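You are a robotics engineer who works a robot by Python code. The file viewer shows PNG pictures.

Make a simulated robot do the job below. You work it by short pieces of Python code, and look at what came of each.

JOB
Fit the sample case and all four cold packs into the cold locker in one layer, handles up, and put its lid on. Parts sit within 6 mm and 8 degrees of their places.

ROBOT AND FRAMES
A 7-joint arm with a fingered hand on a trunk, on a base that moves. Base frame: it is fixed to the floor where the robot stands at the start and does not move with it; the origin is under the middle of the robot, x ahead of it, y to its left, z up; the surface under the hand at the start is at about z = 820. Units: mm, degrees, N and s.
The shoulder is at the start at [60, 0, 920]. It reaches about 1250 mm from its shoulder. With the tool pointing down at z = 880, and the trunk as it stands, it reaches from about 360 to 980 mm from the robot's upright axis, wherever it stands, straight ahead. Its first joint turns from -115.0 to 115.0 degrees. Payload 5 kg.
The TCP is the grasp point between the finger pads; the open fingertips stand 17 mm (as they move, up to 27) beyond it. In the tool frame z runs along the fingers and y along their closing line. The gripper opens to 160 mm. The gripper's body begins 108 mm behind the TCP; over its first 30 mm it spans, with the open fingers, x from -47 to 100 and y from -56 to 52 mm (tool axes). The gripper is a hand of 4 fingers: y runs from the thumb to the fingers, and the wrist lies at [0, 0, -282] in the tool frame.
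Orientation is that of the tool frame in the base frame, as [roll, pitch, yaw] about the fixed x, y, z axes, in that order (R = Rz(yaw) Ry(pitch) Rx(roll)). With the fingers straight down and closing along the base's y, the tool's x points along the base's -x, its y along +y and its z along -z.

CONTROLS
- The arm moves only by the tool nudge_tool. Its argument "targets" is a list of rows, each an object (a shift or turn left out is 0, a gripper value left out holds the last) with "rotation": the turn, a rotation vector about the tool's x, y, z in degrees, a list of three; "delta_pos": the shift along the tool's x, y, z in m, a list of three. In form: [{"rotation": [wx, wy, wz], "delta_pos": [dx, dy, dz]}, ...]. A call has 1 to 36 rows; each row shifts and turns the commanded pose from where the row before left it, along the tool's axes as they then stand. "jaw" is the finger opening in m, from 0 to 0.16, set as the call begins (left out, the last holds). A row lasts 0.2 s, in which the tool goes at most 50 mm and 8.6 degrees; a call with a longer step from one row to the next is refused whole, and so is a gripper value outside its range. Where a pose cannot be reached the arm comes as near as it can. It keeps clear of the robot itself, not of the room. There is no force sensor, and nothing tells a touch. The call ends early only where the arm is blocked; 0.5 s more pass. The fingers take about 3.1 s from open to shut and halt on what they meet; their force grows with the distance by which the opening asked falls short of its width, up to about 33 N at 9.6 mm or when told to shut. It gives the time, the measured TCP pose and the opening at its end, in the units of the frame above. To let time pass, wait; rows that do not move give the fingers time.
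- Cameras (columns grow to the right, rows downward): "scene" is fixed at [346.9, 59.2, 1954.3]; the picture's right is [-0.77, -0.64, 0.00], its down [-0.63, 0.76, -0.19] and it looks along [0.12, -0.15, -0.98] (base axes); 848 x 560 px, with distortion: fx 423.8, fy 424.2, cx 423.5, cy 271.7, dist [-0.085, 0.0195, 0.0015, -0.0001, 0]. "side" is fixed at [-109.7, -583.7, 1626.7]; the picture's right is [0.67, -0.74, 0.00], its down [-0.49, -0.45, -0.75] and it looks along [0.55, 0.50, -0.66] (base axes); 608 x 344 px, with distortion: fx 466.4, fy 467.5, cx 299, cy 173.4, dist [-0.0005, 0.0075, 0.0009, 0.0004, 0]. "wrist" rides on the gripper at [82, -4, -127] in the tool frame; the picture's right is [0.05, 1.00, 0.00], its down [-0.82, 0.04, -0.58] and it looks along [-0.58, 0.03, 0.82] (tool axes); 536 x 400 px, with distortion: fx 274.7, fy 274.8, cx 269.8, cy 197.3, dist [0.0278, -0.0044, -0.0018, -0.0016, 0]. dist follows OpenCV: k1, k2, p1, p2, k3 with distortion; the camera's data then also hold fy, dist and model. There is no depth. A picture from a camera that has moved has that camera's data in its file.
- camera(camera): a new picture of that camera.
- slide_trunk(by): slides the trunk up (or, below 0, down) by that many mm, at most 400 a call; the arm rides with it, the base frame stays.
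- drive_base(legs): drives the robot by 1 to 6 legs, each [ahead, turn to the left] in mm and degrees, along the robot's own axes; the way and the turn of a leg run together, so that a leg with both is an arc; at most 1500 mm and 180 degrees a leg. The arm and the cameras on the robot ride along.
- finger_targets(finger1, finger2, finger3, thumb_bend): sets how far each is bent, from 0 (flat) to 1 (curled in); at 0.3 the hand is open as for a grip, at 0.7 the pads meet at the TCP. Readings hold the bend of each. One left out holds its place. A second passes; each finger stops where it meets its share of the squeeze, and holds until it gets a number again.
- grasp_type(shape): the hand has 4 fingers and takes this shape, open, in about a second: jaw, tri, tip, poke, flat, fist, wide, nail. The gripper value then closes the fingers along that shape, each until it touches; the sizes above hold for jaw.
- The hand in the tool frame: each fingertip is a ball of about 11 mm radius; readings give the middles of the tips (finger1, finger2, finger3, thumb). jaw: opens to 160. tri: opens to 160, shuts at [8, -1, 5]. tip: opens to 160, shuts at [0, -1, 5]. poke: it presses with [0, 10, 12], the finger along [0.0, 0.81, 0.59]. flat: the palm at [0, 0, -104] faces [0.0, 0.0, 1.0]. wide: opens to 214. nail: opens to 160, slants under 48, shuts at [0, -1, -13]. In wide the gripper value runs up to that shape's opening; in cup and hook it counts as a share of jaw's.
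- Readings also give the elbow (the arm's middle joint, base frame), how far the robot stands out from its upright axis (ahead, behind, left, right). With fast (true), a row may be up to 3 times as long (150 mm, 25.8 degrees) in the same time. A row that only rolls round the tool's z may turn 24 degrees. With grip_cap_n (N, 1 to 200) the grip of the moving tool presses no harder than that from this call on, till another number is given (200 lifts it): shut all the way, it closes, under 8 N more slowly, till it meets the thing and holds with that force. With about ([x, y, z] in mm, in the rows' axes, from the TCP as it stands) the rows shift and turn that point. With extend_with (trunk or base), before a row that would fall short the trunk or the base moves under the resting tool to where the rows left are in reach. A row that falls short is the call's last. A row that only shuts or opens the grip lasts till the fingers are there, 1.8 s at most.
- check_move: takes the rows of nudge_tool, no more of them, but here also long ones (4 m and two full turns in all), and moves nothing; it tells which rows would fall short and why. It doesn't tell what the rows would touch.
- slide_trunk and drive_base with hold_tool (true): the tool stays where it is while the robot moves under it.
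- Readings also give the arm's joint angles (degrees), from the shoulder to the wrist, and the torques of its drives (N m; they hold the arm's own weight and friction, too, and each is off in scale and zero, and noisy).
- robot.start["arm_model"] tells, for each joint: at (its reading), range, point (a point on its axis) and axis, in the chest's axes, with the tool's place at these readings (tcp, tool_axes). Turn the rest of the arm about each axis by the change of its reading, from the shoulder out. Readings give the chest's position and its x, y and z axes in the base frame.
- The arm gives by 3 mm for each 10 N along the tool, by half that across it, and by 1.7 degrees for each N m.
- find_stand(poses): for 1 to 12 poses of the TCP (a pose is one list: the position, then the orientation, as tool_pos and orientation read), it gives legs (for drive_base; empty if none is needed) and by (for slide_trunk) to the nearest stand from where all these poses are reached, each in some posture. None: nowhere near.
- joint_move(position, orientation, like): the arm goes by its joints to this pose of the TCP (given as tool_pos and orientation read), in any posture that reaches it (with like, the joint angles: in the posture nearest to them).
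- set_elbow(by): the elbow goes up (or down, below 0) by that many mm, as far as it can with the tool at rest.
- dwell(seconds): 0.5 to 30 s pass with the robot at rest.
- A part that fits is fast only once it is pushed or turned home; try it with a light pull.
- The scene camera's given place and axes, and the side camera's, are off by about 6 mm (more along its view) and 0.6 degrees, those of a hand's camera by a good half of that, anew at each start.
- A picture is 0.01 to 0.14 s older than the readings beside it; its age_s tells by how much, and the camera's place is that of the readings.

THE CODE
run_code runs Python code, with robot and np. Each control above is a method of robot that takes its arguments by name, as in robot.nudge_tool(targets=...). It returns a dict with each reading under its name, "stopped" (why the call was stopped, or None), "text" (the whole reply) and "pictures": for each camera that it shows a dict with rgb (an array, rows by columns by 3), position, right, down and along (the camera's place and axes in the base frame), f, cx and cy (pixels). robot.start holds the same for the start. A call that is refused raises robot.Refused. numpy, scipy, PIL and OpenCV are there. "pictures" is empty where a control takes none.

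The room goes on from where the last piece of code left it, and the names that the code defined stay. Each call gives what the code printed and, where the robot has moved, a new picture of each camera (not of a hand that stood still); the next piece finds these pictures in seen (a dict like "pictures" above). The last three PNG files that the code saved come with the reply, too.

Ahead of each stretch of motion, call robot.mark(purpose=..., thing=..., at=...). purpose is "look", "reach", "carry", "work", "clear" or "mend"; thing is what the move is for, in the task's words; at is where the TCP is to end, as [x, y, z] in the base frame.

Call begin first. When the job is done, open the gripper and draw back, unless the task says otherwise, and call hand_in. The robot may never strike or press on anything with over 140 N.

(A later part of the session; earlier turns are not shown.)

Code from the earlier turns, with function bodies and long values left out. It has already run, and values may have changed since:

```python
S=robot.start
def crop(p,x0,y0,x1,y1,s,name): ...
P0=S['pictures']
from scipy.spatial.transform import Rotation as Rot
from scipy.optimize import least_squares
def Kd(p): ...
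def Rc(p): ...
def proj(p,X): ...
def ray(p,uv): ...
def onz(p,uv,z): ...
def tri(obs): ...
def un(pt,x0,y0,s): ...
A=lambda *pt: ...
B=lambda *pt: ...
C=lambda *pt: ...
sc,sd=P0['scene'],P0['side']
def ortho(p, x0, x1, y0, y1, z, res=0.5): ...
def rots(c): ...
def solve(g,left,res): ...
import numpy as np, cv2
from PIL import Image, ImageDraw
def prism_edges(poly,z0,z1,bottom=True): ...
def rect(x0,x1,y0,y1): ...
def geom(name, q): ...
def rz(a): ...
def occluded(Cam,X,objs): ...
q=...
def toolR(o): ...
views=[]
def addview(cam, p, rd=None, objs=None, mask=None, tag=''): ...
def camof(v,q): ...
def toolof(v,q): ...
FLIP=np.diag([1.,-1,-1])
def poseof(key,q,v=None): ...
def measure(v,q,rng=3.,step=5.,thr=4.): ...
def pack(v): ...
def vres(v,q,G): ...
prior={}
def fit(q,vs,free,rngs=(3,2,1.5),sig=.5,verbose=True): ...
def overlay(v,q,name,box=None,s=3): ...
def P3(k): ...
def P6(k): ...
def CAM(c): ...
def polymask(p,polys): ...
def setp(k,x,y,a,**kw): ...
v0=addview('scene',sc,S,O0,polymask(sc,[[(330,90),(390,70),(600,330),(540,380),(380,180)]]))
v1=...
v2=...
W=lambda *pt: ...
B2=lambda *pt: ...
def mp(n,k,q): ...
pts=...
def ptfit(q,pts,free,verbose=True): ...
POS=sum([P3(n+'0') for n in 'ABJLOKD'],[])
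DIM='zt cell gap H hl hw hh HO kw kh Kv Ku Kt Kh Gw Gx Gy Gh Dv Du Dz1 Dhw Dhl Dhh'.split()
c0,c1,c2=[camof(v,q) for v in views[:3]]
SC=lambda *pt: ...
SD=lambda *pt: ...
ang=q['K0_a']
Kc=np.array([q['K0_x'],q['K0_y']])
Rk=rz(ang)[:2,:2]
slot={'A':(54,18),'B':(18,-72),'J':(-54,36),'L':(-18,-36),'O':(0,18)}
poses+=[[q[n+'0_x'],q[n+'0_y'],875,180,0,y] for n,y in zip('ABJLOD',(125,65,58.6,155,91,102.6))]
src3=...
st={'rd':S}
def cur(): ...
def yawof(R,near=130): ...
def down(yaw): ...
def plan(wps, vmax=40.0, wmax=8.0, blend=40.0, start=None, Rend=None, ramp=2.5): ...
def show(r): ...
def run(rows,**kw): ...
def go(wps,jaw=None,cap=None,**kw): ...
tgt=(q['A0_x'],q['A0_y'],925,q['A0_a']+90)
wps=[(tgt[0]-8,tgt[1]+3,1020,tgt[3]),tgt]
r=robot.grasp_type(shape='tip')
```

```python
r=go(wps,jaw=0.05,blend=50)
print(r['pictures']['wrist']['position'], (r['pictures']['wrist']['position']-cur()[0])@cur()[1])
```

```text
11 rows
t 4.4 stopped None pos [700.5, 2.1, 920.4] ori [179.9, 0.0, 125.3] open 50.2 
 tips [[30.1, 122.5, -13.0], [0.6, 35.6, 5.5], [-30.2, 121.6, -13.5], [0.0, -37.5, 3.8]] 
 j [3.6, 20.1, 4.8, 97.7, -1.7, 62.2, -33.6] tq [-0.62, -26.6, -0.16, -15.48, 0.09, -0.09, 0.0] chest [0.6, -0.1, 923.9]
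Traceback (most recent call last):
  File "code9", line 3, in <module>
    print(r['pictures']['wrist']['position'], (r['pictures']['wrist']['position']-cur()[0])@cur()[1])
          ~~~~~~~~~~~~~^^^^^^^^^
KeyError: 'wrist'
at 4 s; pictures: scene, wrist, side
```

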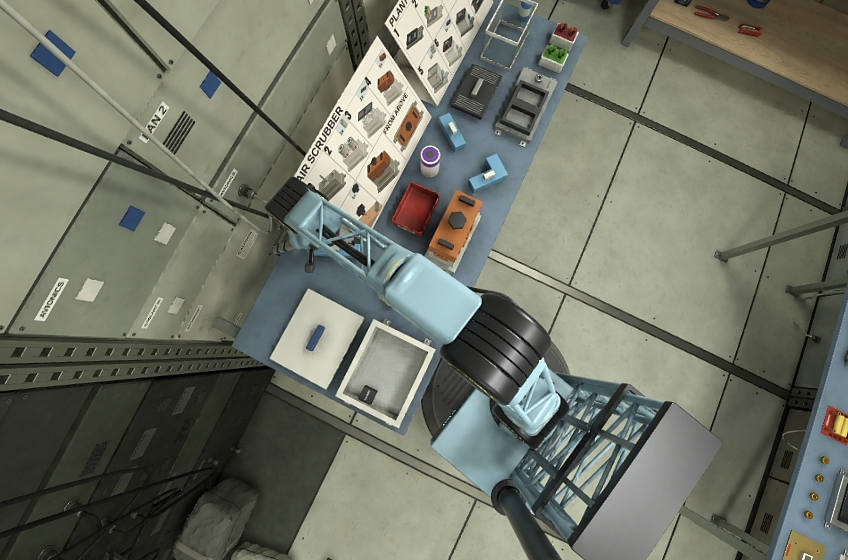

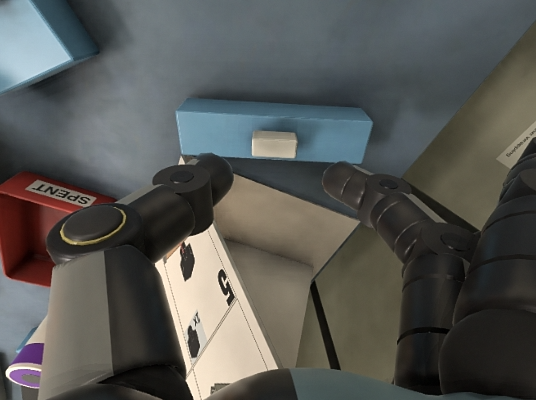

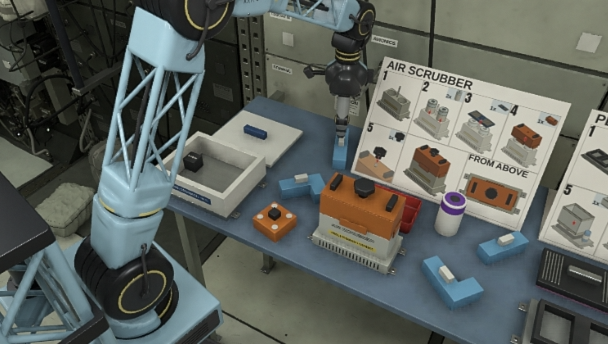

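```python
pw=seen['wrist'];tp,tR=cur()
print({a:b for a,b in pw.items() if a!='rgb'}); print((pw['position']-tp)@tR, (P0['wrist']['position']-np.array(S['tool_pos']))@toolR(S['orientation']))
np.set_printoptions(precision=2)
print(np.degrees(Rot.from_matrix((Rc(pw)@tR)@(Rc(P0['wrist'])@toolR(S['orientation'])).T).as_rotvec()))
def tool_on_x(p,uv,x,tp,tR):
    o=(p['position']-tp)@tR;v=ray(p,uv)@tR
    return o+v*((x-o[0])/v[:,0])[:,None]
print(tool_on_x(pw,[(387,184),(453,241)],13,tp,tR),tool_on_x(pw,[(178,176),(94,225)],16,tp,tR))
tips=np.array(st['rd']['fingertips'])
uv=proj(pw,tp+tips@tR.T);print(uv)
crop(pw,130,80,480,290,4,'a.png')
FM=[[(0,400),(45,240),(70,205),(148,180),(160,160),(205,148),(238,165),(235,195),(212,235),(165,265),(200,400)],[(318,180),(335,156),(405,175),(480,225),(500,160),(536,135),(536,400),(388,400),(398,265),(355,215)],[(180,400),(260,362),(400,375),(400,400)]]
v3=addview('wrist',pw,st['rd'],{'A':'A0'},polymask(pw,FM))
v4=addview('scene',seen['scene'],st['rd'],{n:n+'0' for n in 'BLKD'})
overlay(v3,q,'b.png',(130,80,400,200),5)
```

```text
{'position': array([ 648.6,   67.2, 1048.4]), 'right': array([0.8, 0.6, 0. ]), 'down': array([ 0.5, -0.6,  0.6]), 'along': array([ 0.4, -0.5, -0.8]), 'f': 274.7, 'cx': 269.8, 'cy': 197.3, 'fy': 274.8, 'dist': array([ 0., -0., -0., -0.,  0.]), 'model': 'radial', 'age_s': 0.045}
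[  83.1   -4.5 -128. ] [  80.7   -4.  -128.1]
[-0.13  0.13 -0.03]
[[ 13.    57.25 -12.41]
 [ 13.    68.48 -51.79]] [[ 16.   -43.36 -18.6 ]
 [ 16.   -62.66 -54.01]]
[[540.63 158.89]
 [332.28 183.94]
 [475.05 252.03]
 [203.56 180.64]]
at 4 s; pictures: a.png, b.png
```

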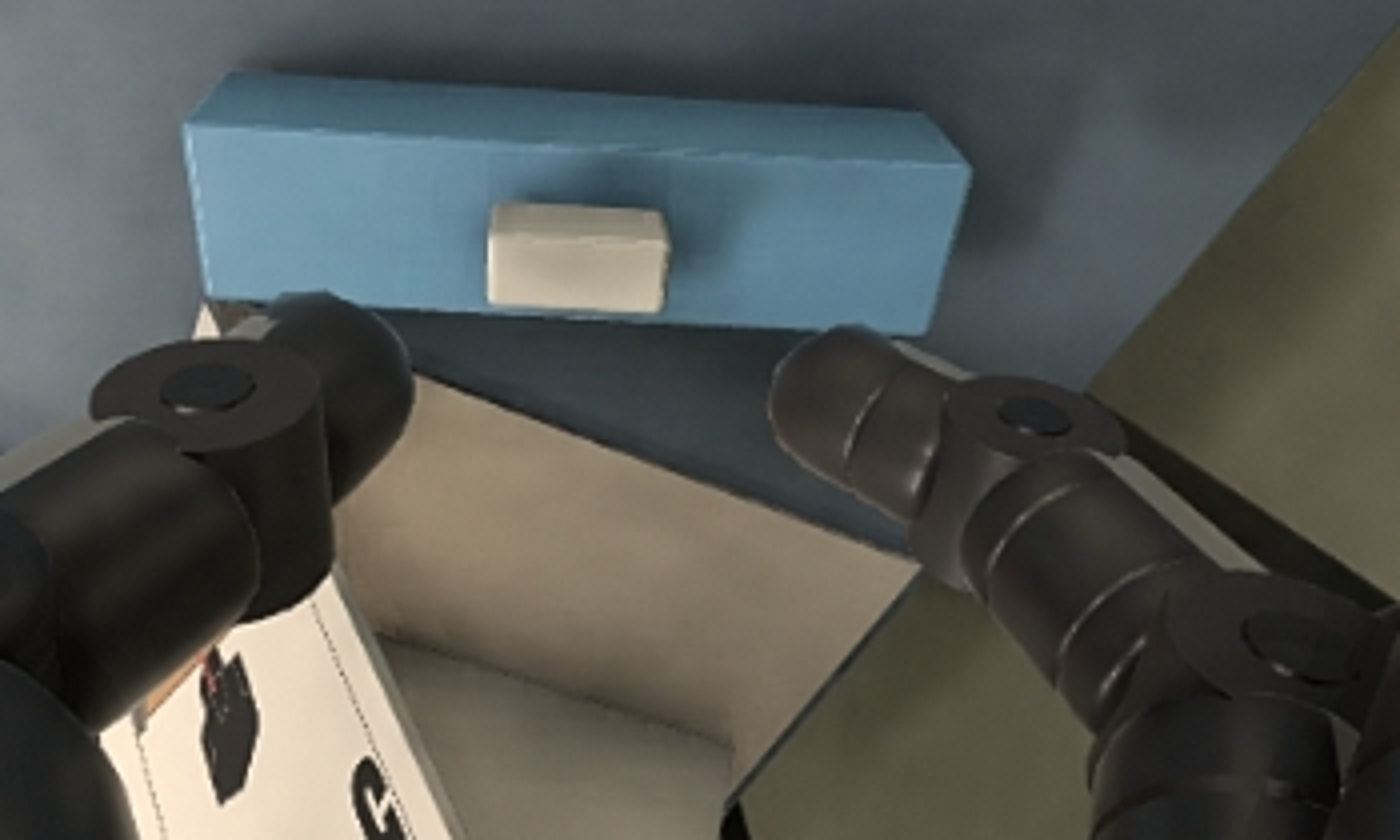

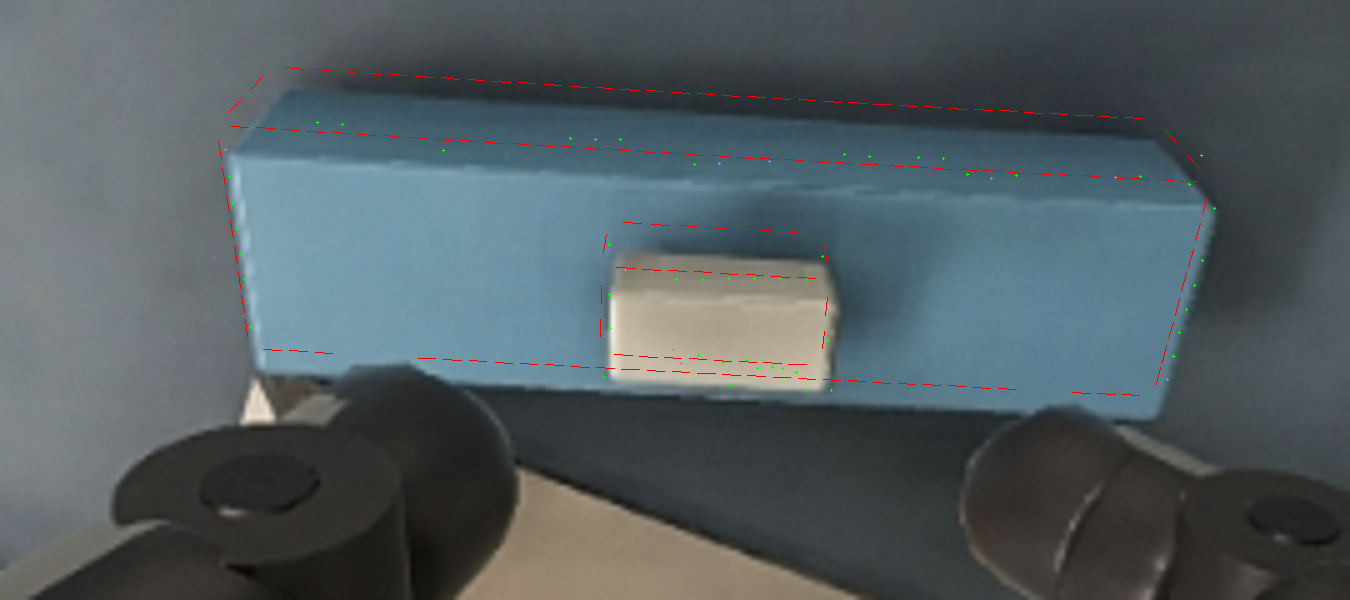

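```python
src4=r'''
mountp=np.array([82.,-4,-127.5]); mounts=[]
def setmount(v):
    mounts.append((Rc(v['p'])@v['tR']).T)
    global mountR
    mountR=Rot.from_matrix(np.array(mounts)).mean().as_matrix()   # camera axes (columns) in the tool frame
def base_tool(v):
    if 'bt' not in v:
        Rcam=Rc(v['p']).T@mountR.T
        R=Rot.from_matrix([Rcam,v['tR']]).mean().as_matrix()
        v['tp_cam']=v['p']['position']-Rcam@mountp
        v['bt']=(R,(v['tp_cam']+v['tp'])/2)
    return v['bt']
def toolof(v,q):
    k='v%d'%v['id']; dd=np.array([q.get(k+'_t%d'%i,0.) for i in range(3)]); ww=np.array([q.get(k+'_r%d'%i,0.) for i in range(3)])
    if v['cam']!='wrist': return (toolof(v['link'],q) if 'link' in v else (v['tR'],v['tp']))
    R,t=base_tool(v)
    return Rot.from_rotvec(np.radians(ww)).as_matrix()@R,t+dd
def camof(v,q):
    p=v['p'];c=v['cam']
    d=np.array([q.get(c+'_t%d'%i,0.) for i in range(3)]);w=np.array([q.get(c+'_r%d'%i,0.) for i in range(3)])
    if c=='wrist':
        TR,tp=toolof(v,q); R=(TR@mountR).T; pos=tp+TR@mountp
    else: R=Rc(p);pos=np.array(p['position'],float)
    pos=pos+d@R; R2=Rot.from_rotvec(np.radians(w)).as_matrix().T@R
    o=dict(p);o.update(position=pos,right=R2[0],down=R2[1],along=R2[2]);return o
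def tipres(v,q):
    if 'tipobs' not in v: return np.zeros(0)
    cam=camof(v,q);TR,tp=toolof(v,q);r=[]
    for i,uv in v['tipobs'].items():
        c=tp+TR@np.array(v['tips'][i])-cam['position'];d=np.linalg.norm(c)
        a=np.arccos(ray(cam,uv)@(c/d))
        r.append((a-np.arcsin(q['rf' if i==1 else 'rt']/d))*275*.25)
    return np.concatenate(r)
_vres0=vres
def vres(v,q,G): return np.r_[_vres0(v,q,G),tipres(v,q)]
def VW(v): return CAM('v%d'%v['id'])
'''
exec(src4)
setmount(v2);setmount(v3)
q['rf']=11.;q['rt']=13.;prior['rf']=(11,.5);prior['rt']=(13,.5)
for v in (v2,v3):
    for i in range(3): prior['v%d_t%d'%(v['id'],i)]=(0,.6);prior['v%d_r%d'%(v['id'],i)]=(0,.08)
T=lambda *pt: un(pt,130,80,4)
v3['tips']=st['rd']['fingertips']
v3['tipobs']={1:np.array([T(768,405),T(775,370),T(800,343),T(775,435),T(805,465)]),3:np.array([T(415,380),T(408,345),T(385,318),T(350,299),T(408,415),T(388,452)])}
pts3=[(v3,'A',(-1,-1),T(205,298)),(v3,'A',(-1,1),T(183,123)),(v3,'A',(1,1),T(973,167)),(v3,'A',(1,-1),T(930,334)),(v3,'A',(-1,1,0),T(228,71)),(v3,'A',(1,1,0),T(924,112)),(v3,'A','h',T(578,273))]
ALLC=CAM('scene')+CAM('side')+CAM('wrist')
ptfit(q,pts+pts3,POS+ALLC+'zt cell gap H hh HO kh Kv Ku Kt Kh Gx Gy Gh Dv Du Dz1 Dhh'.split(),verbose=False)
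prior['H']=(30,1.)
fit(q,views,POS+ALLC+DIM+['rf','rt']+VW(v2)+VW(v3),rngs=(2,1.5,1.5))
print(tipres(v3,q)*4,[ [round(q[k],2) for k in VW(v)] for v in (v2,v3)])
overlay(v3,q,'b.png',(130,80,400,220),5)
```

```text
views [(0, 'scene', 191, 0.06), (1, 'side', 241, 0.09), (2, 'wrist', 125, 0.07), (3, 'wrist', 88, 0.16), (4, 'scene', 154, 0.05)]
A0_x=700.20(0.9), A0_y=-1.61(0.8), A0_a=34.97(0.2), B0_x=670.06(1.6), B0_y=-474.05(1.6), B0_a=-24.96(0.3), J0_x=514.89(1.1), J0_y=-24.48(1.0), J0_a=148.46(0.5), L0_x=503.66(1.5), L0_y=-425.80(1.6), L0_a=64.75(0.4), O0_x=387.32(1.4), O0_y=-60.35(1.3), O0_a=1.05(1.0), K0_x=381.59(1.5), K0_y=154.08(1.4), K0_a=13.50(0.2), D0_x=577.82(1.4), D0_y=205.44(1.3), D0_a=12.39(0.2), scene_t0=2.39(3.1), scene_t1=-0.13(2.9), scene_t2=4.17(3.6), scene_r0=-0.31(0.2), scene_r1=0.27(0.2), scene_r2=0.22(0.2), side_t0=-0.61(2.9), side_t1=0.64(2.4), side_t2=1.11(3.8), side_r0=-0.12(0.1), side_r1=0.11(0.1), side_r2=-0.60(0.1), wrist_t0=-3.45(0.7), wrist_t1=1.31(0.7), wrist_t2=2.42(1.8), wrist_r0=0.02(0.2), wrist_r1=-0.52(0.1), wrist_r2=0.10(0.2), zt=821.30(1.7), cell=35.88(0.2), gap=1.66(0.2), H=30.14(1.0), hl=30.97(0.3), hw=13.87(0.4), hh=16.82(0.4), HO=29.47(1.4), kw=21.14(0.9), kh=17.67(1.2), Kv=144.62(0.6), Ku=180.54(0.7), Kt=14.00(0.2), Kh=70.33(1.3), Gw=35.91(2.7), Gx=17.73(1.6), Gy=74.12(2.0), Gh=44.78(2.6), Dv=173.78(1.1), Du=208.12(1.0), Dz1=16.13(1.5), Dhw=21.80(0.5), Dhl=67.61(1.4), Dhh=20.19(0.9), rf=10.88(0.4), rt=12.93(0.4)
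[-0.04 -0.08 -0.85  0.11 -0.39 -0.06  0.73  0.24 -0.2  -0.93 -0.5 ] [[np.float64(0.24), np.float64(-0.11), np.float64(0.13), np.float64(-0.01), np.float64(-0.02), np.float64(0.01)], [np.float64(-0.19), np.float64(0.14), np.float64(-0.14), np.float64(0.02), np.float64(0.01), np.float64(-0.03)]]
at 4 s; pictures: b.png
```

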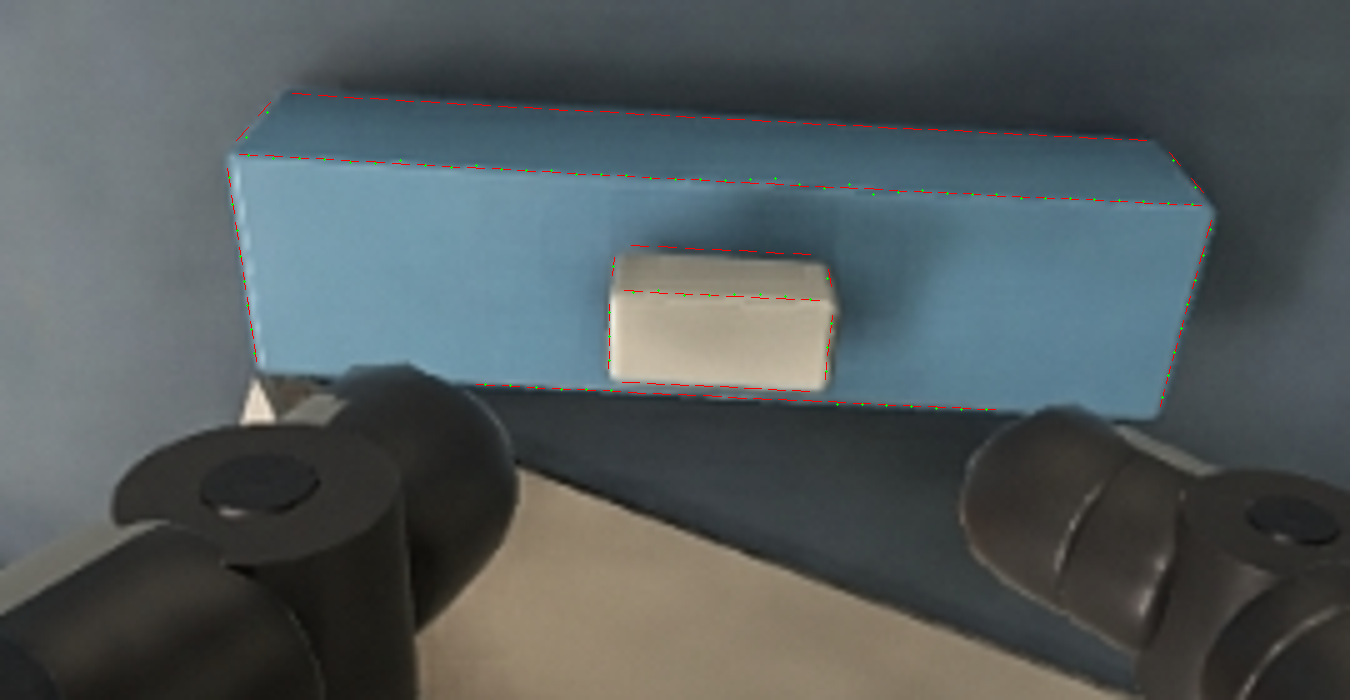

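```python
def est(v):
    R,t=toolof(v,q);return t,R
def grasp_pose(key,yaw,off=(0,0),dz=0.5):
    R,t=poseof(key,q); D=down(yaw)
    p=t+R@np.array([off[0],off[1],q['H']])+D@np.array([0,1.,0]); p[2]+=17+dz
    return (p[0],p[1],p[2],yaw)
g=grasp_pose('A0',q['A0_a']+90);print(g,est(v3)[0],v3['tp'],v3['tp_cam'])
robot.mark(purpose='reach',thing='long cold pack',at=[round(float(a),1) for a in g[:3]])
r=go([g],jaw=0.043,start=est(v3),vmax=20)
```

```text
(np.float64(701.0172745981916), np.float64(-1.036695092076625), np.float64(868.9474984153849), np.float64(124.96882623436794)) [699.66   2.55 920.47] [700.5   2.1 920.4] [699.21   2.73 920.81]
5 rows
t 5.9 stopped None pos [701.2, 0.2, 872.1] ori [179.6, -0.1, 124.8] open 42.8 
 tips [[30.4, 123.2, -12.5], [0.3, 31.9, 6.0], [-30.6, 123.2, -12.8], [0.0, -33.9, 3.7]] 
 j [3.8, 22.4, 4.7, 100.8, -1.7, 56.5, -33.3] tq [-0.36, -23.65, 0.34, -11.85, -0.11, 0.04, 0.02] chest [0.5, -0.1, 924.1]
at 6 s; pictures: scene, wrist, side
```

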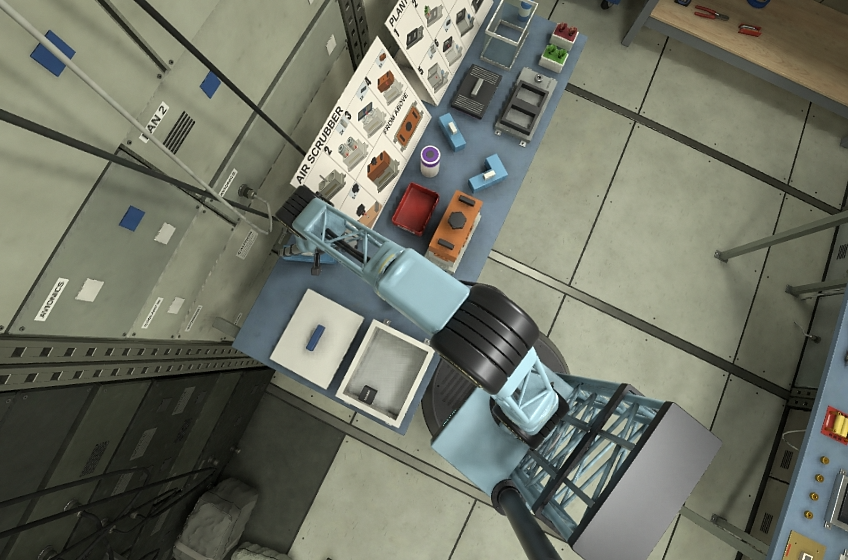

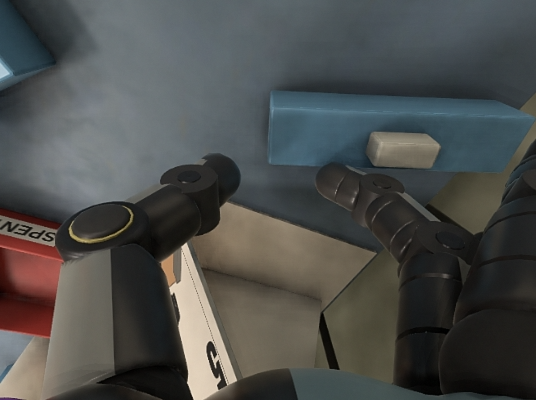

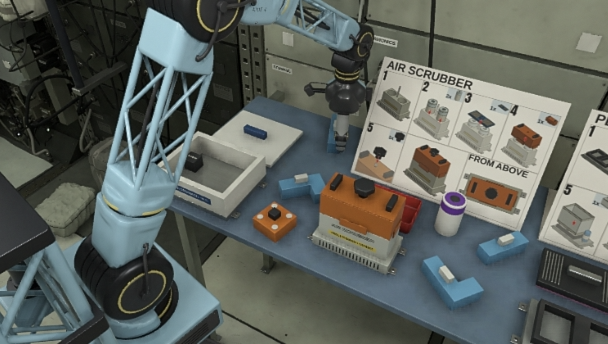

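```python
print(r['text'])
S5=dict(seen);rd5=st['rd']
crop(seen['scene'],250,170,400,300,7,'a.png');crop(seen['side'],280,40,420,200,7,'b.png');crop(seen['wrist'],0,0,536,400,3,'c.png')
print({k:p['age_s'] for k,p in seen.items()})
print(plan([g],start=est(v3),vmax=20))
```

```text
time: 5.9
tool_pos: [701.2, 0.2, 872.1]
orientation: [179.6, -0.1, 124.8]
opening: 42.8
shape: tip
bend: [0.02, 0.6, 0.02, 0.6]
fingertips: [[30.4, 123.2, -12.5], [0.3, 31.9, 6.0], [-30.6, 123.2, -12.8], [0.0, -33.9, 3.7]]
joint angles: [3.8, 22.4, 4.7, 100.8, -1.7, 56.5, -33.3]
joint torques: [-0.36, -23.65, 0.34, -11.85, -0.11, 0.04, 0.02]
elbow: [291.8, -11.2, 1366.5]
joints allow a turn about the tool's z of: [190.0, -150.0]
trunk travel left (down, up): [-275.0, 715.0]
robot x, y, heading: [1.2, 0.4, -0.3]
stands out: [837.0, 310.0, 350.0, 350.0]
chest position: [0.5, -0.1, 924.1]
chest axes: [[1.0, 0.0, 0.0002], [0.0, 1.0, -0.0001], [-0.0002, 0.0001, 1.0]]
{'scene': 0.088, 'wrist': 0.035, 'side': 0.109}
[{'delta_pos': [-0.0004428385703356847, -0.00012146269673333902, 0.006060596858354437], 'rotation': [0.0093783492397191, -0.006475591331770772, 0.032610017790263984]}, {'delta_pos': [-0.0008844447442621291, -0.00024043761337111578, 0.012121333305816849], 'rotation': [0.018745634084650353, -0.012967193800978227, 0.06522003493535412]}, {'delta_pos': [-0.0011024653393206074, -0.00029433304230246695, 0.015152013806607368], 'rotation': [0.023411264124652314, -0.016238990481952785, 0.08152504306429838]}, {'delta_pos': [-0.0008788672939357665, -0.00022926069580770953, 0.012121955521915145], 'rotation': [0.018712356654735224, -0.013015168870733828, 0.06522003493535851]}, {'delta_pos': [-0.0004381859077343191, -0.0001121513579317678, 0.0060611144724998746], 'rotation': [0.009350618062724426, -0.006515570535516985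, 0.032610017790268044]}]
at 6 s; pictures: a.png, b.png, c.png
```

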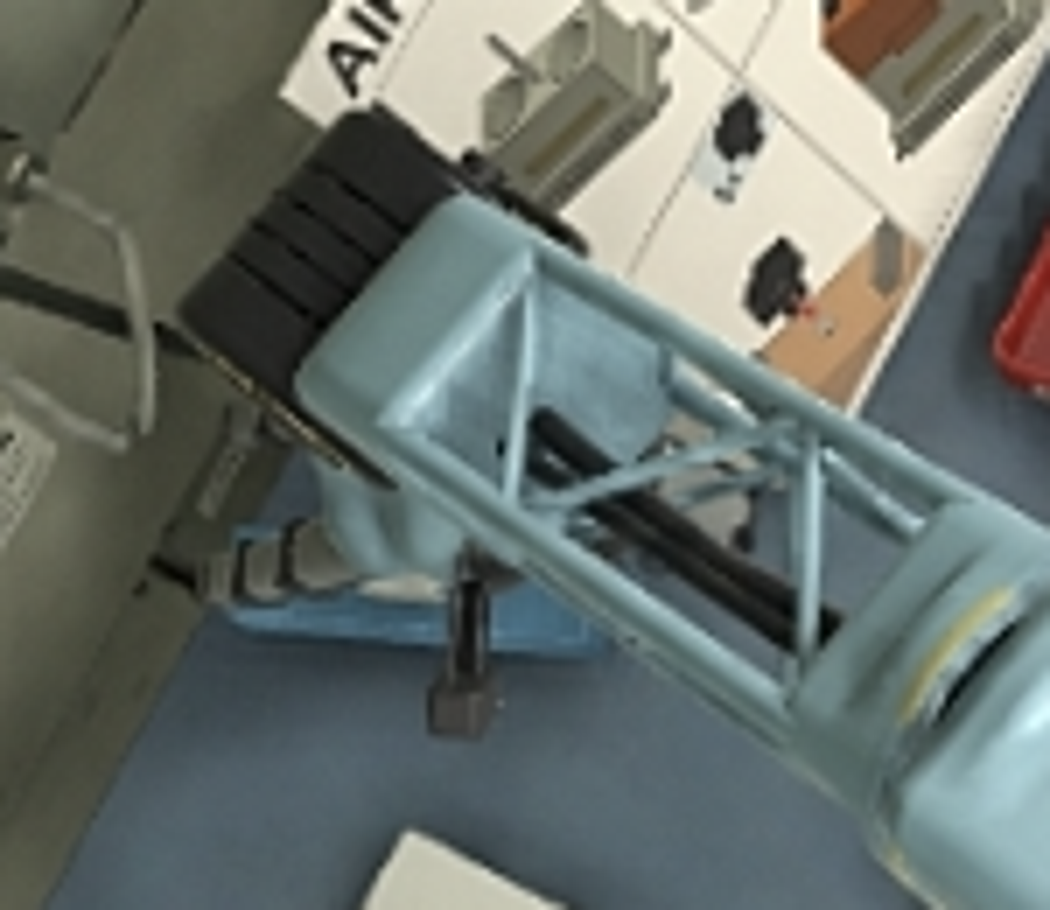

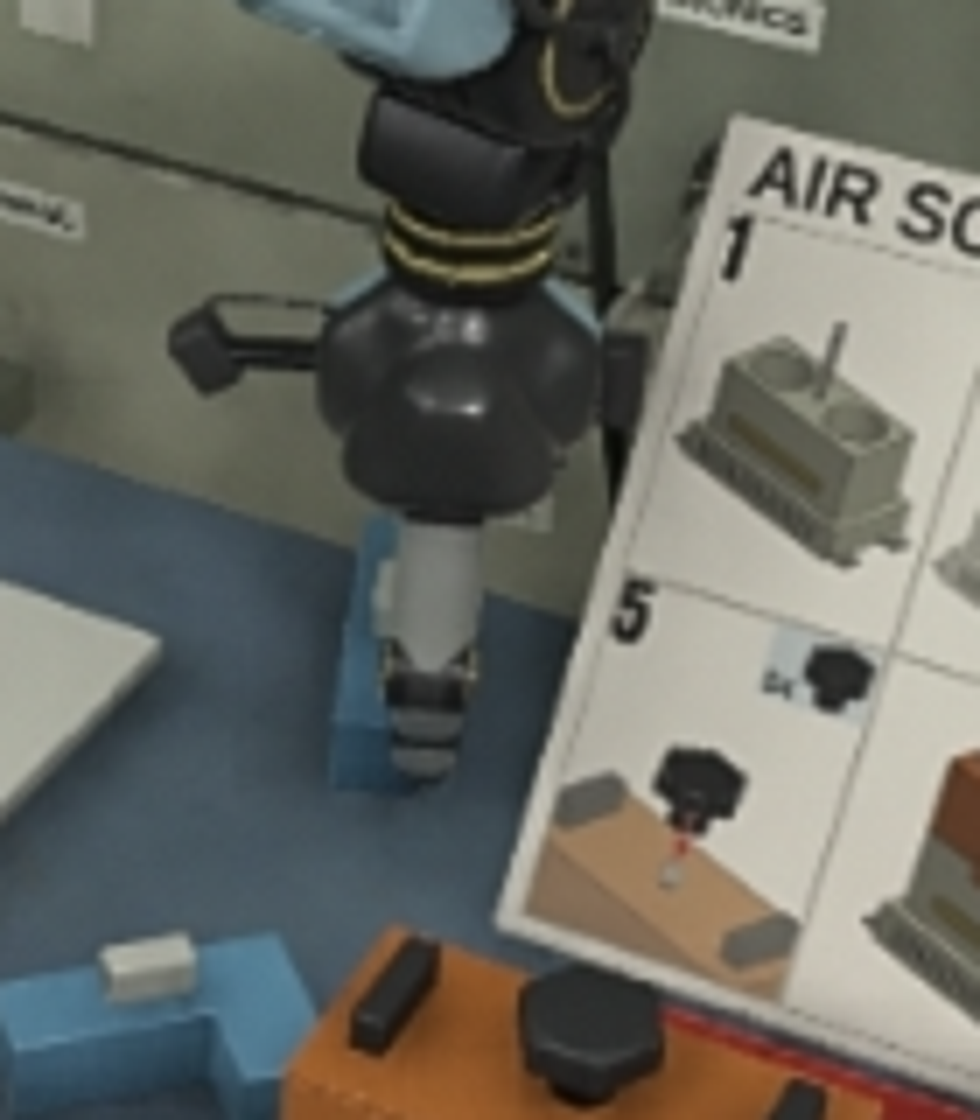

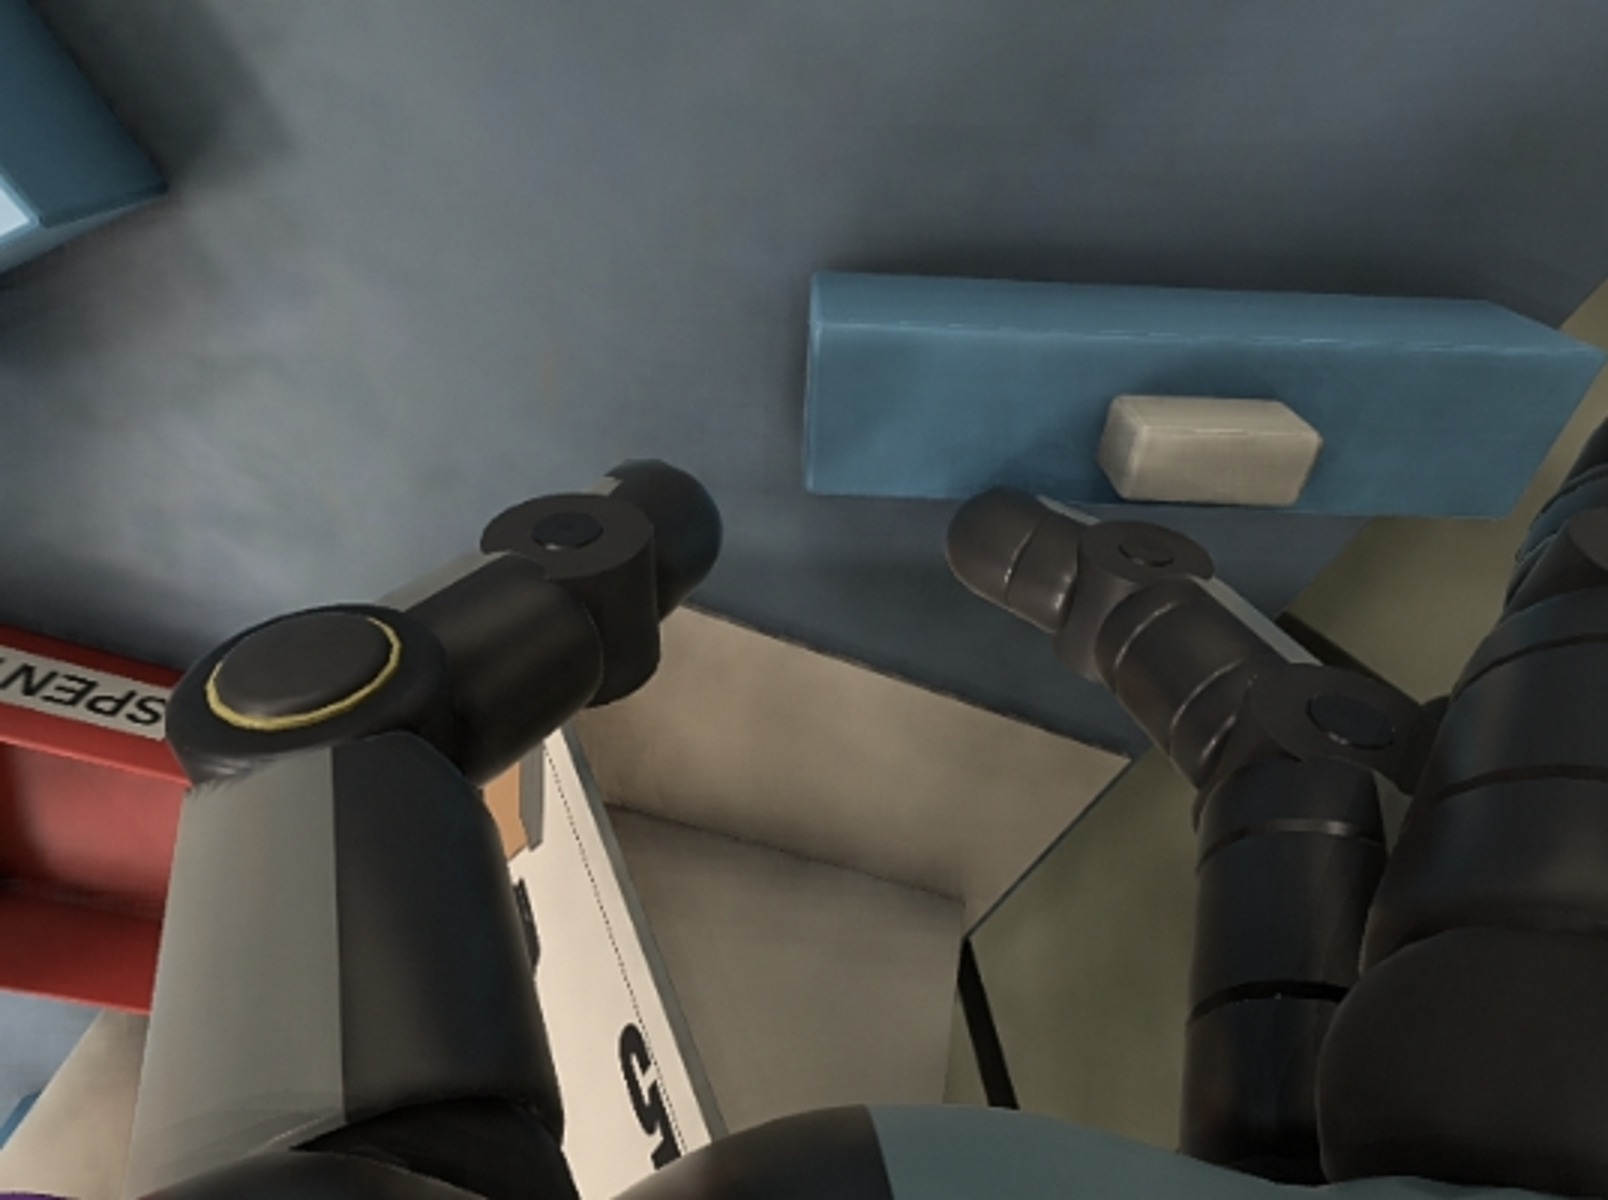

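```python
FM2=[[(0,400),(45,260),(53,235),(70,205),(125,198),(158,178),(165,163),(205,150),(235,153),(245,175),(235,200),(222,228),(165,265),(200,400)],[(311,180),(328,158),(350,162),(405,178),(478,225),(500,175),(536,130),(536,400),(388,400),(395,265),(350,215)],[(180,400),(260,362),(400,375),(400,400)]]
v5=addview('wrist',S5['wrist'],rd5,{'A':'A1'},polymask(S5['wrist'],FM2));setmount(v5)
def vprior(v):
    for i in range(3): prior['v%d_t%d'%(v['id'],i)]=(0,.6);prior['v%d_r%d'%(v['id'],i)]=(0,.08)
vprior(v5)
v5['tips']=rd5['fingertips']
v5['tipobs']={1:np.array([W(946,535),W(954,508),W(975,492),W(951,560),W(970,584)]),3:np.array([W(723,530),W(717,498),W(698,474),W(670,461),W(717,558),W(700,583)])}
setp('A1',760,50,35)
pts5=[(v5,'A',(-1,-1),W(806,493)),(v5,'A',(-1,1),W(811,318)),(v5,'A',(1,1),W(1606,356)),(v5,'A',(1,-1),W(1507,519)),(v5,'A',(-1,1,0),W(812,269)),(v5,'A',(1,1,0),W(1485,300)),(v5,'A','h',W(1222,468))]
ptfit(q,pts5,P3('A1'))
fit(q,[v5],P6('A1'),rngs=(2,1.5))
for k in ('z','rx','ry'): q['A1_'+k]=0
fit(q,views,POS+P3('A1')+ALLC+DIM+['rf','rt']+VW(v2)+VW(v3)+VW(v5),rngs=(2,1.5))
print(tipres(v5,q)*4, est(v5)[0],v5['tp'],v5['tp_cam'])
R,t=poseof('A1',q);tp,TR=est(v5);print('tips in pack frame',(tp+np.array(v5['tips'])@TR.T-t)@R)
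overlay(v5,q,'b.png',(180,70,536,220),4)
print('far table edge',onz(camof(v5,q),[W(1283,615),W(1370,518),W(1580,310)],q['zt'])@rz(13.5), t@rz(13.5))
```

```text
A1_x=744.3, A1_y=52.1, A1_a=34.6
max res 2.737590055919725 1.1493803576522523
views [(5, 'wrist', 115, 0.2)]
A1_x=745.29(0.5), A1_y=52.34(0.1), A1_a=34.74(0.1), A1_z=-0.81(0.5), A1_rx=0.42(0.3), A1_ry=-0.51(0.2)
views [(0, 'scene', 192, 0.05), (1, 'side', 242, 0.1), (2, 'wrist', 125, 0.08), (3, 'wrist', 102, 0.16), (4, 'scene', 155, 0.05), (5, 'wrist', 134, 0.19)]
A0_x=700.34(0.9), A0_y=-1.70(0.8), A0_a=35.02(0.2), B0_x=670.63(1.5), B0_y=-475.35(1.5), B0_a=-24.95(0.3), J0_x=514.68(1.0), J0_y=-24.78(0.9), J0_a=148.52(0.5), L0_x=503.82(1.4), L0_y=-427.04(1.6), L0_a=64.80(0.4), O0_x=386.84(1.3), O0_y=-60.89(1.2), O0_a=1.10(1.0), K0_x=380.92(1.4), K0_y=153.99(1.3), K0_a=13.56(0.2), D0_x=577.53(1.3), D0_y=205.46(1.2), D0_a=12.46(0.2), A1_x=745.14(1.0), A1_y=52.45(1.0), A1_a=34.71(0.2), scene_t0=2.56(3.1), scene_t1=0.11(2.9), scene_t2=1.93(3.4), scene_r0=-0.28(0.1), scene_r1=0.29(0.2), scene_r2=0.16(0.2), side_t0=0.02(2.9), side_t1=0.64(2.4), side_t2=-1.73(3.6), side_r0=-0.14(0.1), side_r1=0.09(0.1), side_r2=-0.64(0.1), wrist_t0=-3.29(0.6), wrist_t1=1.16(0.6), wrist_t2=1.53(1.7), wrist_r0=-0.07(0.1), wrist_r1=-0.59(0.1), wrist_r2=-0.02(0.2), zt=821.26(1.7), cell=36.05(0.1), gap=1.83(0.1), H=30.14(1.0), hl=31.24(0.2), hw=13.47(0.2), hh=16.63(0.2), HO=29.45(1.4), kw=21.19(0.9), kh=17.71(1.2), Kv=144.91(0.6), Ku=180.89(0.7), Kt=14.02(0.2), Kh=70.38(1.3), Gw=35.58(3.0), Gx=17.81(1.8), Gy=73.96(2.1), Gh=44.96(2.6), Dv=174.03(1.1), Du=208.75(1.0), Dz1=16.09(1.5), Dhw=21.81(0.5), Dhl=68.16(1.4), Dhh=20.16(0.9), rf=10.77(0.4), rt=13.01(0.4)
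[-0.05  0.36 -0.7  -0.47 -0.5   0.29  1.01  1.08  0.5  -0.    0.1 ] [700.71   0.37 872.17] [701.2   0.2 872.1] [700.23   0.54 871.39]
tips in pack frame [[  56.9    13.01   64.27]
 [ -34.23  -17.18   45.13]
 [  56.97  -47.99   64.55]
 [-100.05  -17.55   46.97]]
far table edge [[ 814.38 -161.96  821.26]
 [ 812.57 -130.2   821.26]
 [ 813.79  -75.2   821.26]] [ 736.79 -122.94  821.26]
at 6 s; pictures: b.png
```

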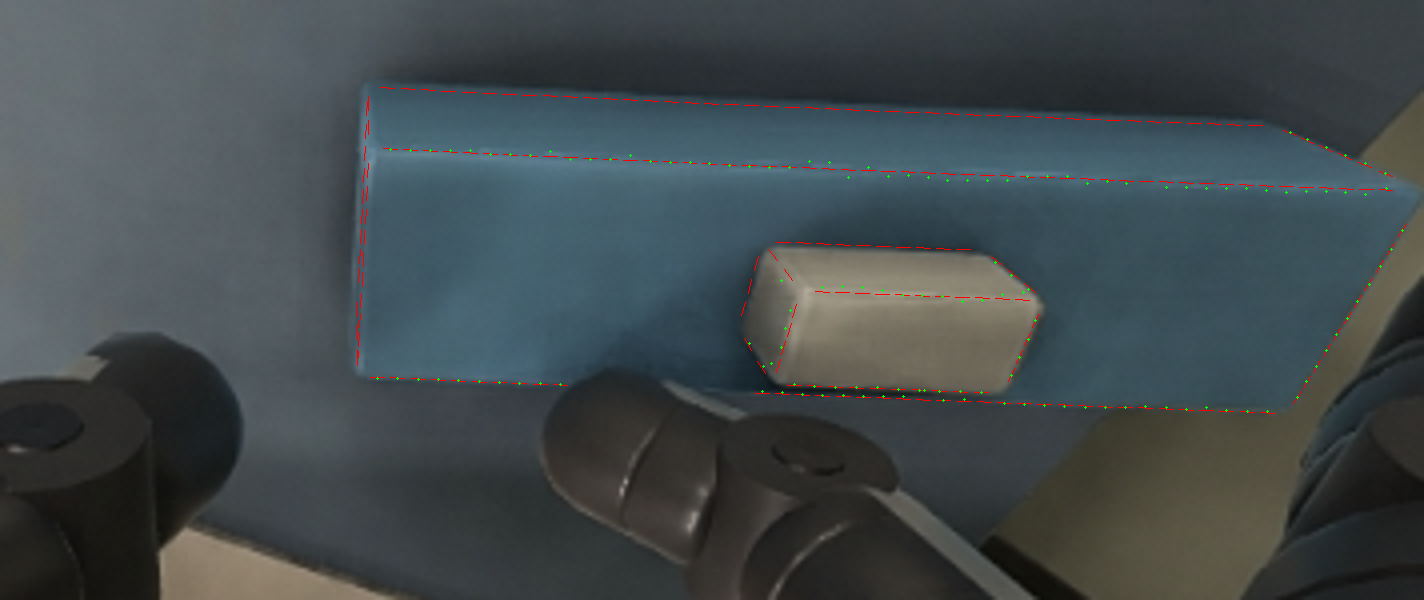

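```python
r=robot.camera(camera='wrist');print(r['text']);print(r['pictures']['wrist']['position'])
print(np.abs(r['pictures']['wrist']['rgb'].astype(float)-S5['wrist']['rgb']).mean())
Image.fromarray(r['pictures']['wrist']['rgb']).resize((1072,800),Image.BICUBIC).save('a.png')
```

```text
taken
[649.4  65.  998.9]
5.992949315920398
at 6 s; pictures: a.png
```

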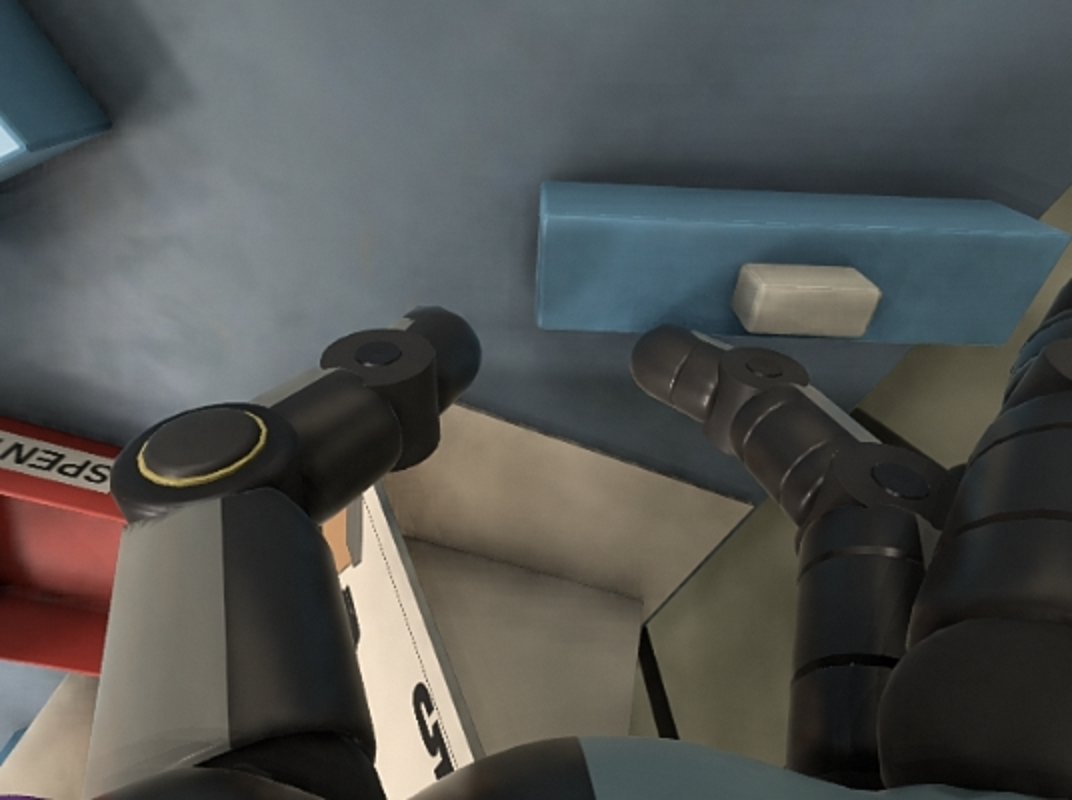

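```python
c0,c1,c2=[camof(v,q) for v in views[:3]]
X,e=tri([(c0,(247,191)),(c2,(376,289))]);print('connector',X,X@rz(13.5),e)
X,e=tri([(c0,(247,244)),(c1,(348,103))]);print('label',X,X@rz(13.5),e)
X,e=tri([(c0,(228,183)),(c1,(384,42))]);print('avionics',X,X@rz(13.5),e)
crop(sc,210,160,300,270,9,'a.png');crop(P0['wrist'],340,180,440,340,6,'b.png');crop(sd,320,30,400,130,9,'c.png')
```

```text
connector [915.73  32.83 990.87] [ 898.09 -181.85  990.87] [array([-0.08, -0.59]), array([ 0.62, -0.61])]
label [912.78 140.34 812.07] [920.32 -76.63 812.07] [array([-0.21, -1.3 ]), array([-1.13,  0.33])]
avionics [ 933.07   49.27 1042.91] [ 918.79 -169.91 1042.91] [array([0., 0.]), array([ 0., -0.])]
at 6 s; pictures: a.png, b.png, c.png
```

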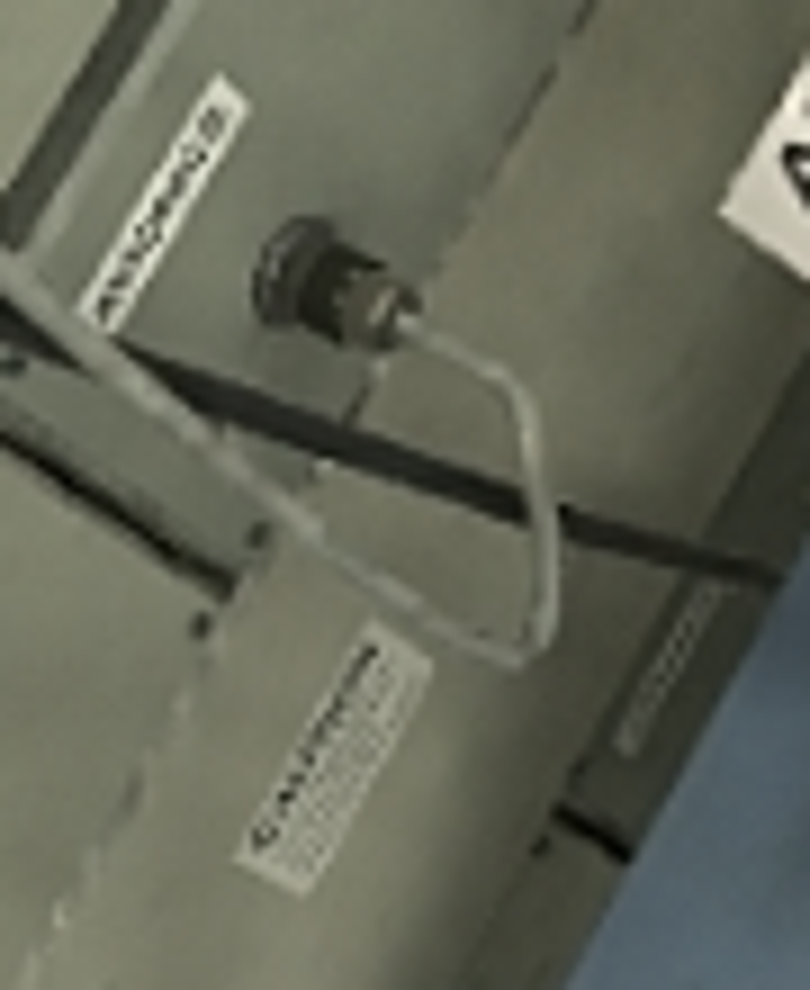

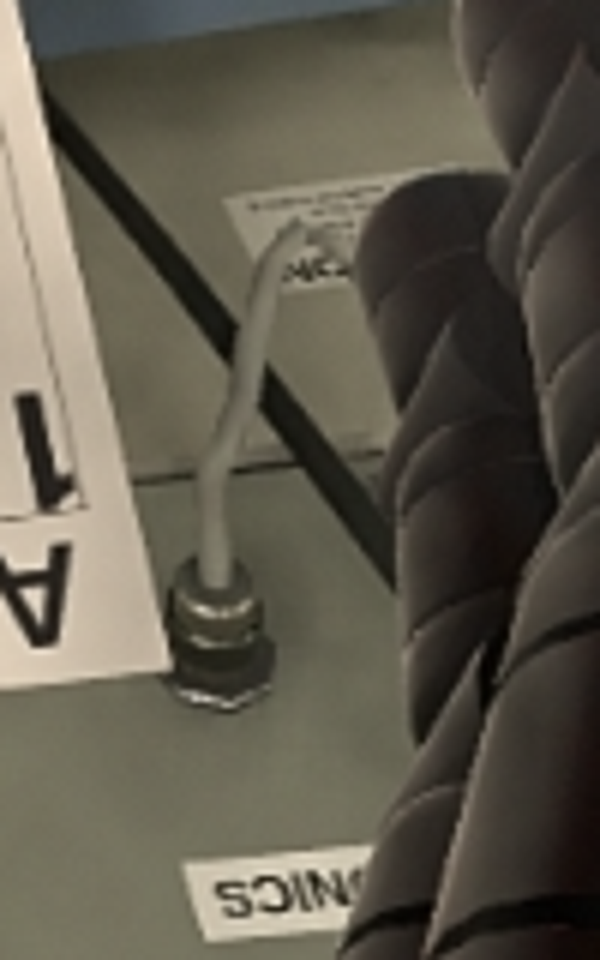

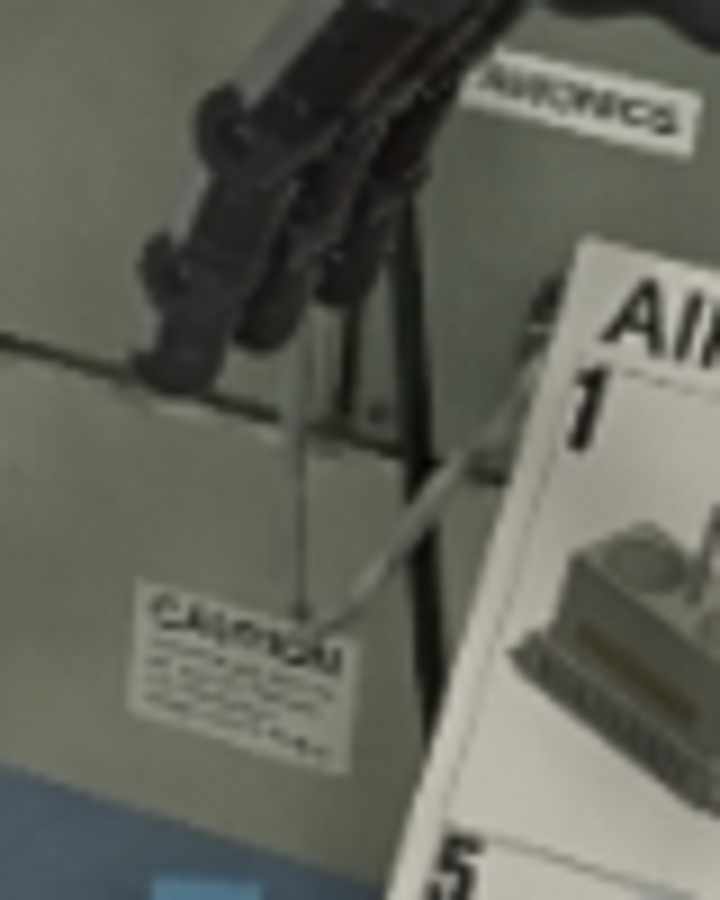

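```python
a9=lambda *p: un(p,210,160,9); b6=lambda *p: un(p,340,180,6); c9=lambda *p: un(p,320,30,9)
for nm,obs in {'low':[(c0,a9(520,662)),(c1,c9(303,625)),(c2,b6(300,222))],'bend':[(c0,a9(515,378)),(c2,b6(212,470))],'plug':[(c0,a9(405,322)),(c2,b6(215,585))]}.items():
    X,e=tri(obs);print(nm,X,X@rz(13.5),e)
# upgoing strand: intersect the scene rays with the plane of the strand seen from the side
n=np.cross(ray(c1,c9(303,620))[0],ray(c1,c9(294,330))[0])
for p in [(520,662),(420,608),(310,525),(200,425),(20,270)]:
    d=ray(c0,a9(*p))[0];X=c0['position']+d*((c1['position']-c0['position'])@n/(d@n));print('up',X,X@rz(13.5))
g=grasp_pose('A1',q['A1_a']+90);D=down(g[3])
for p in [(30,124,-14),(-30,124,-14),(-30,90,-65),(-30,51,-104),(-50,0,-130)]:
    X=np.array(g[:3])+D@np.array(p);print(p,X,X@rz(13.5))
```

```text
low [855.89  79.26 878.31] [ 850.75 -122.74  878.31] [array([ 0.24, -0.87]), array([-0.21,  0.98]), array([1.79, 0.97])]
bend [866.87  22.47 970.91] [ 848.17 -180.51  970.91] [array([0.1 , 0.41]), array([-0.42,  0.49])]
plug [897.61  29.28 982.05] [ 879.64 -181.07  982.05] [array([-0.05, -0.32]), array([ 0.33, -0.34])]
up [863.8   81.84 859.24] [ 859.04 -122.07  859.24]
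up [852.76  86.34 951.22] [ 849.36 -115.12  951.22]
up [ 830.13   85.1  1067.47] [ 827.06 -111.05 1067.47]
up [ 804.77   80.8  1177.69] [ 801.39 -109.3  1177.69]
up [ 776.83   76.99 1305.45] [ 773.34 -106.48 1305.45]
(30, 124, -14) [830.81 148.29 882.91] [842.47 -49.75 882.91]
(-30, 124, -14) [864.97  98.97 882.91] [ 864.18 -105.69  882.91]
(-30, 90, -65) [837.02  79.61 933.91] [ 832.48 -117.99  933.91]
(-30, 51, -104) [804.96  57.4  972.91] [ 796.12 -132.1   972.91]
(-50, 0, -130) [774.43  11.92 998.91] [ 755.82 -169.19  998.91]
at 6 s; pictures: none, as the robot has not moved
```

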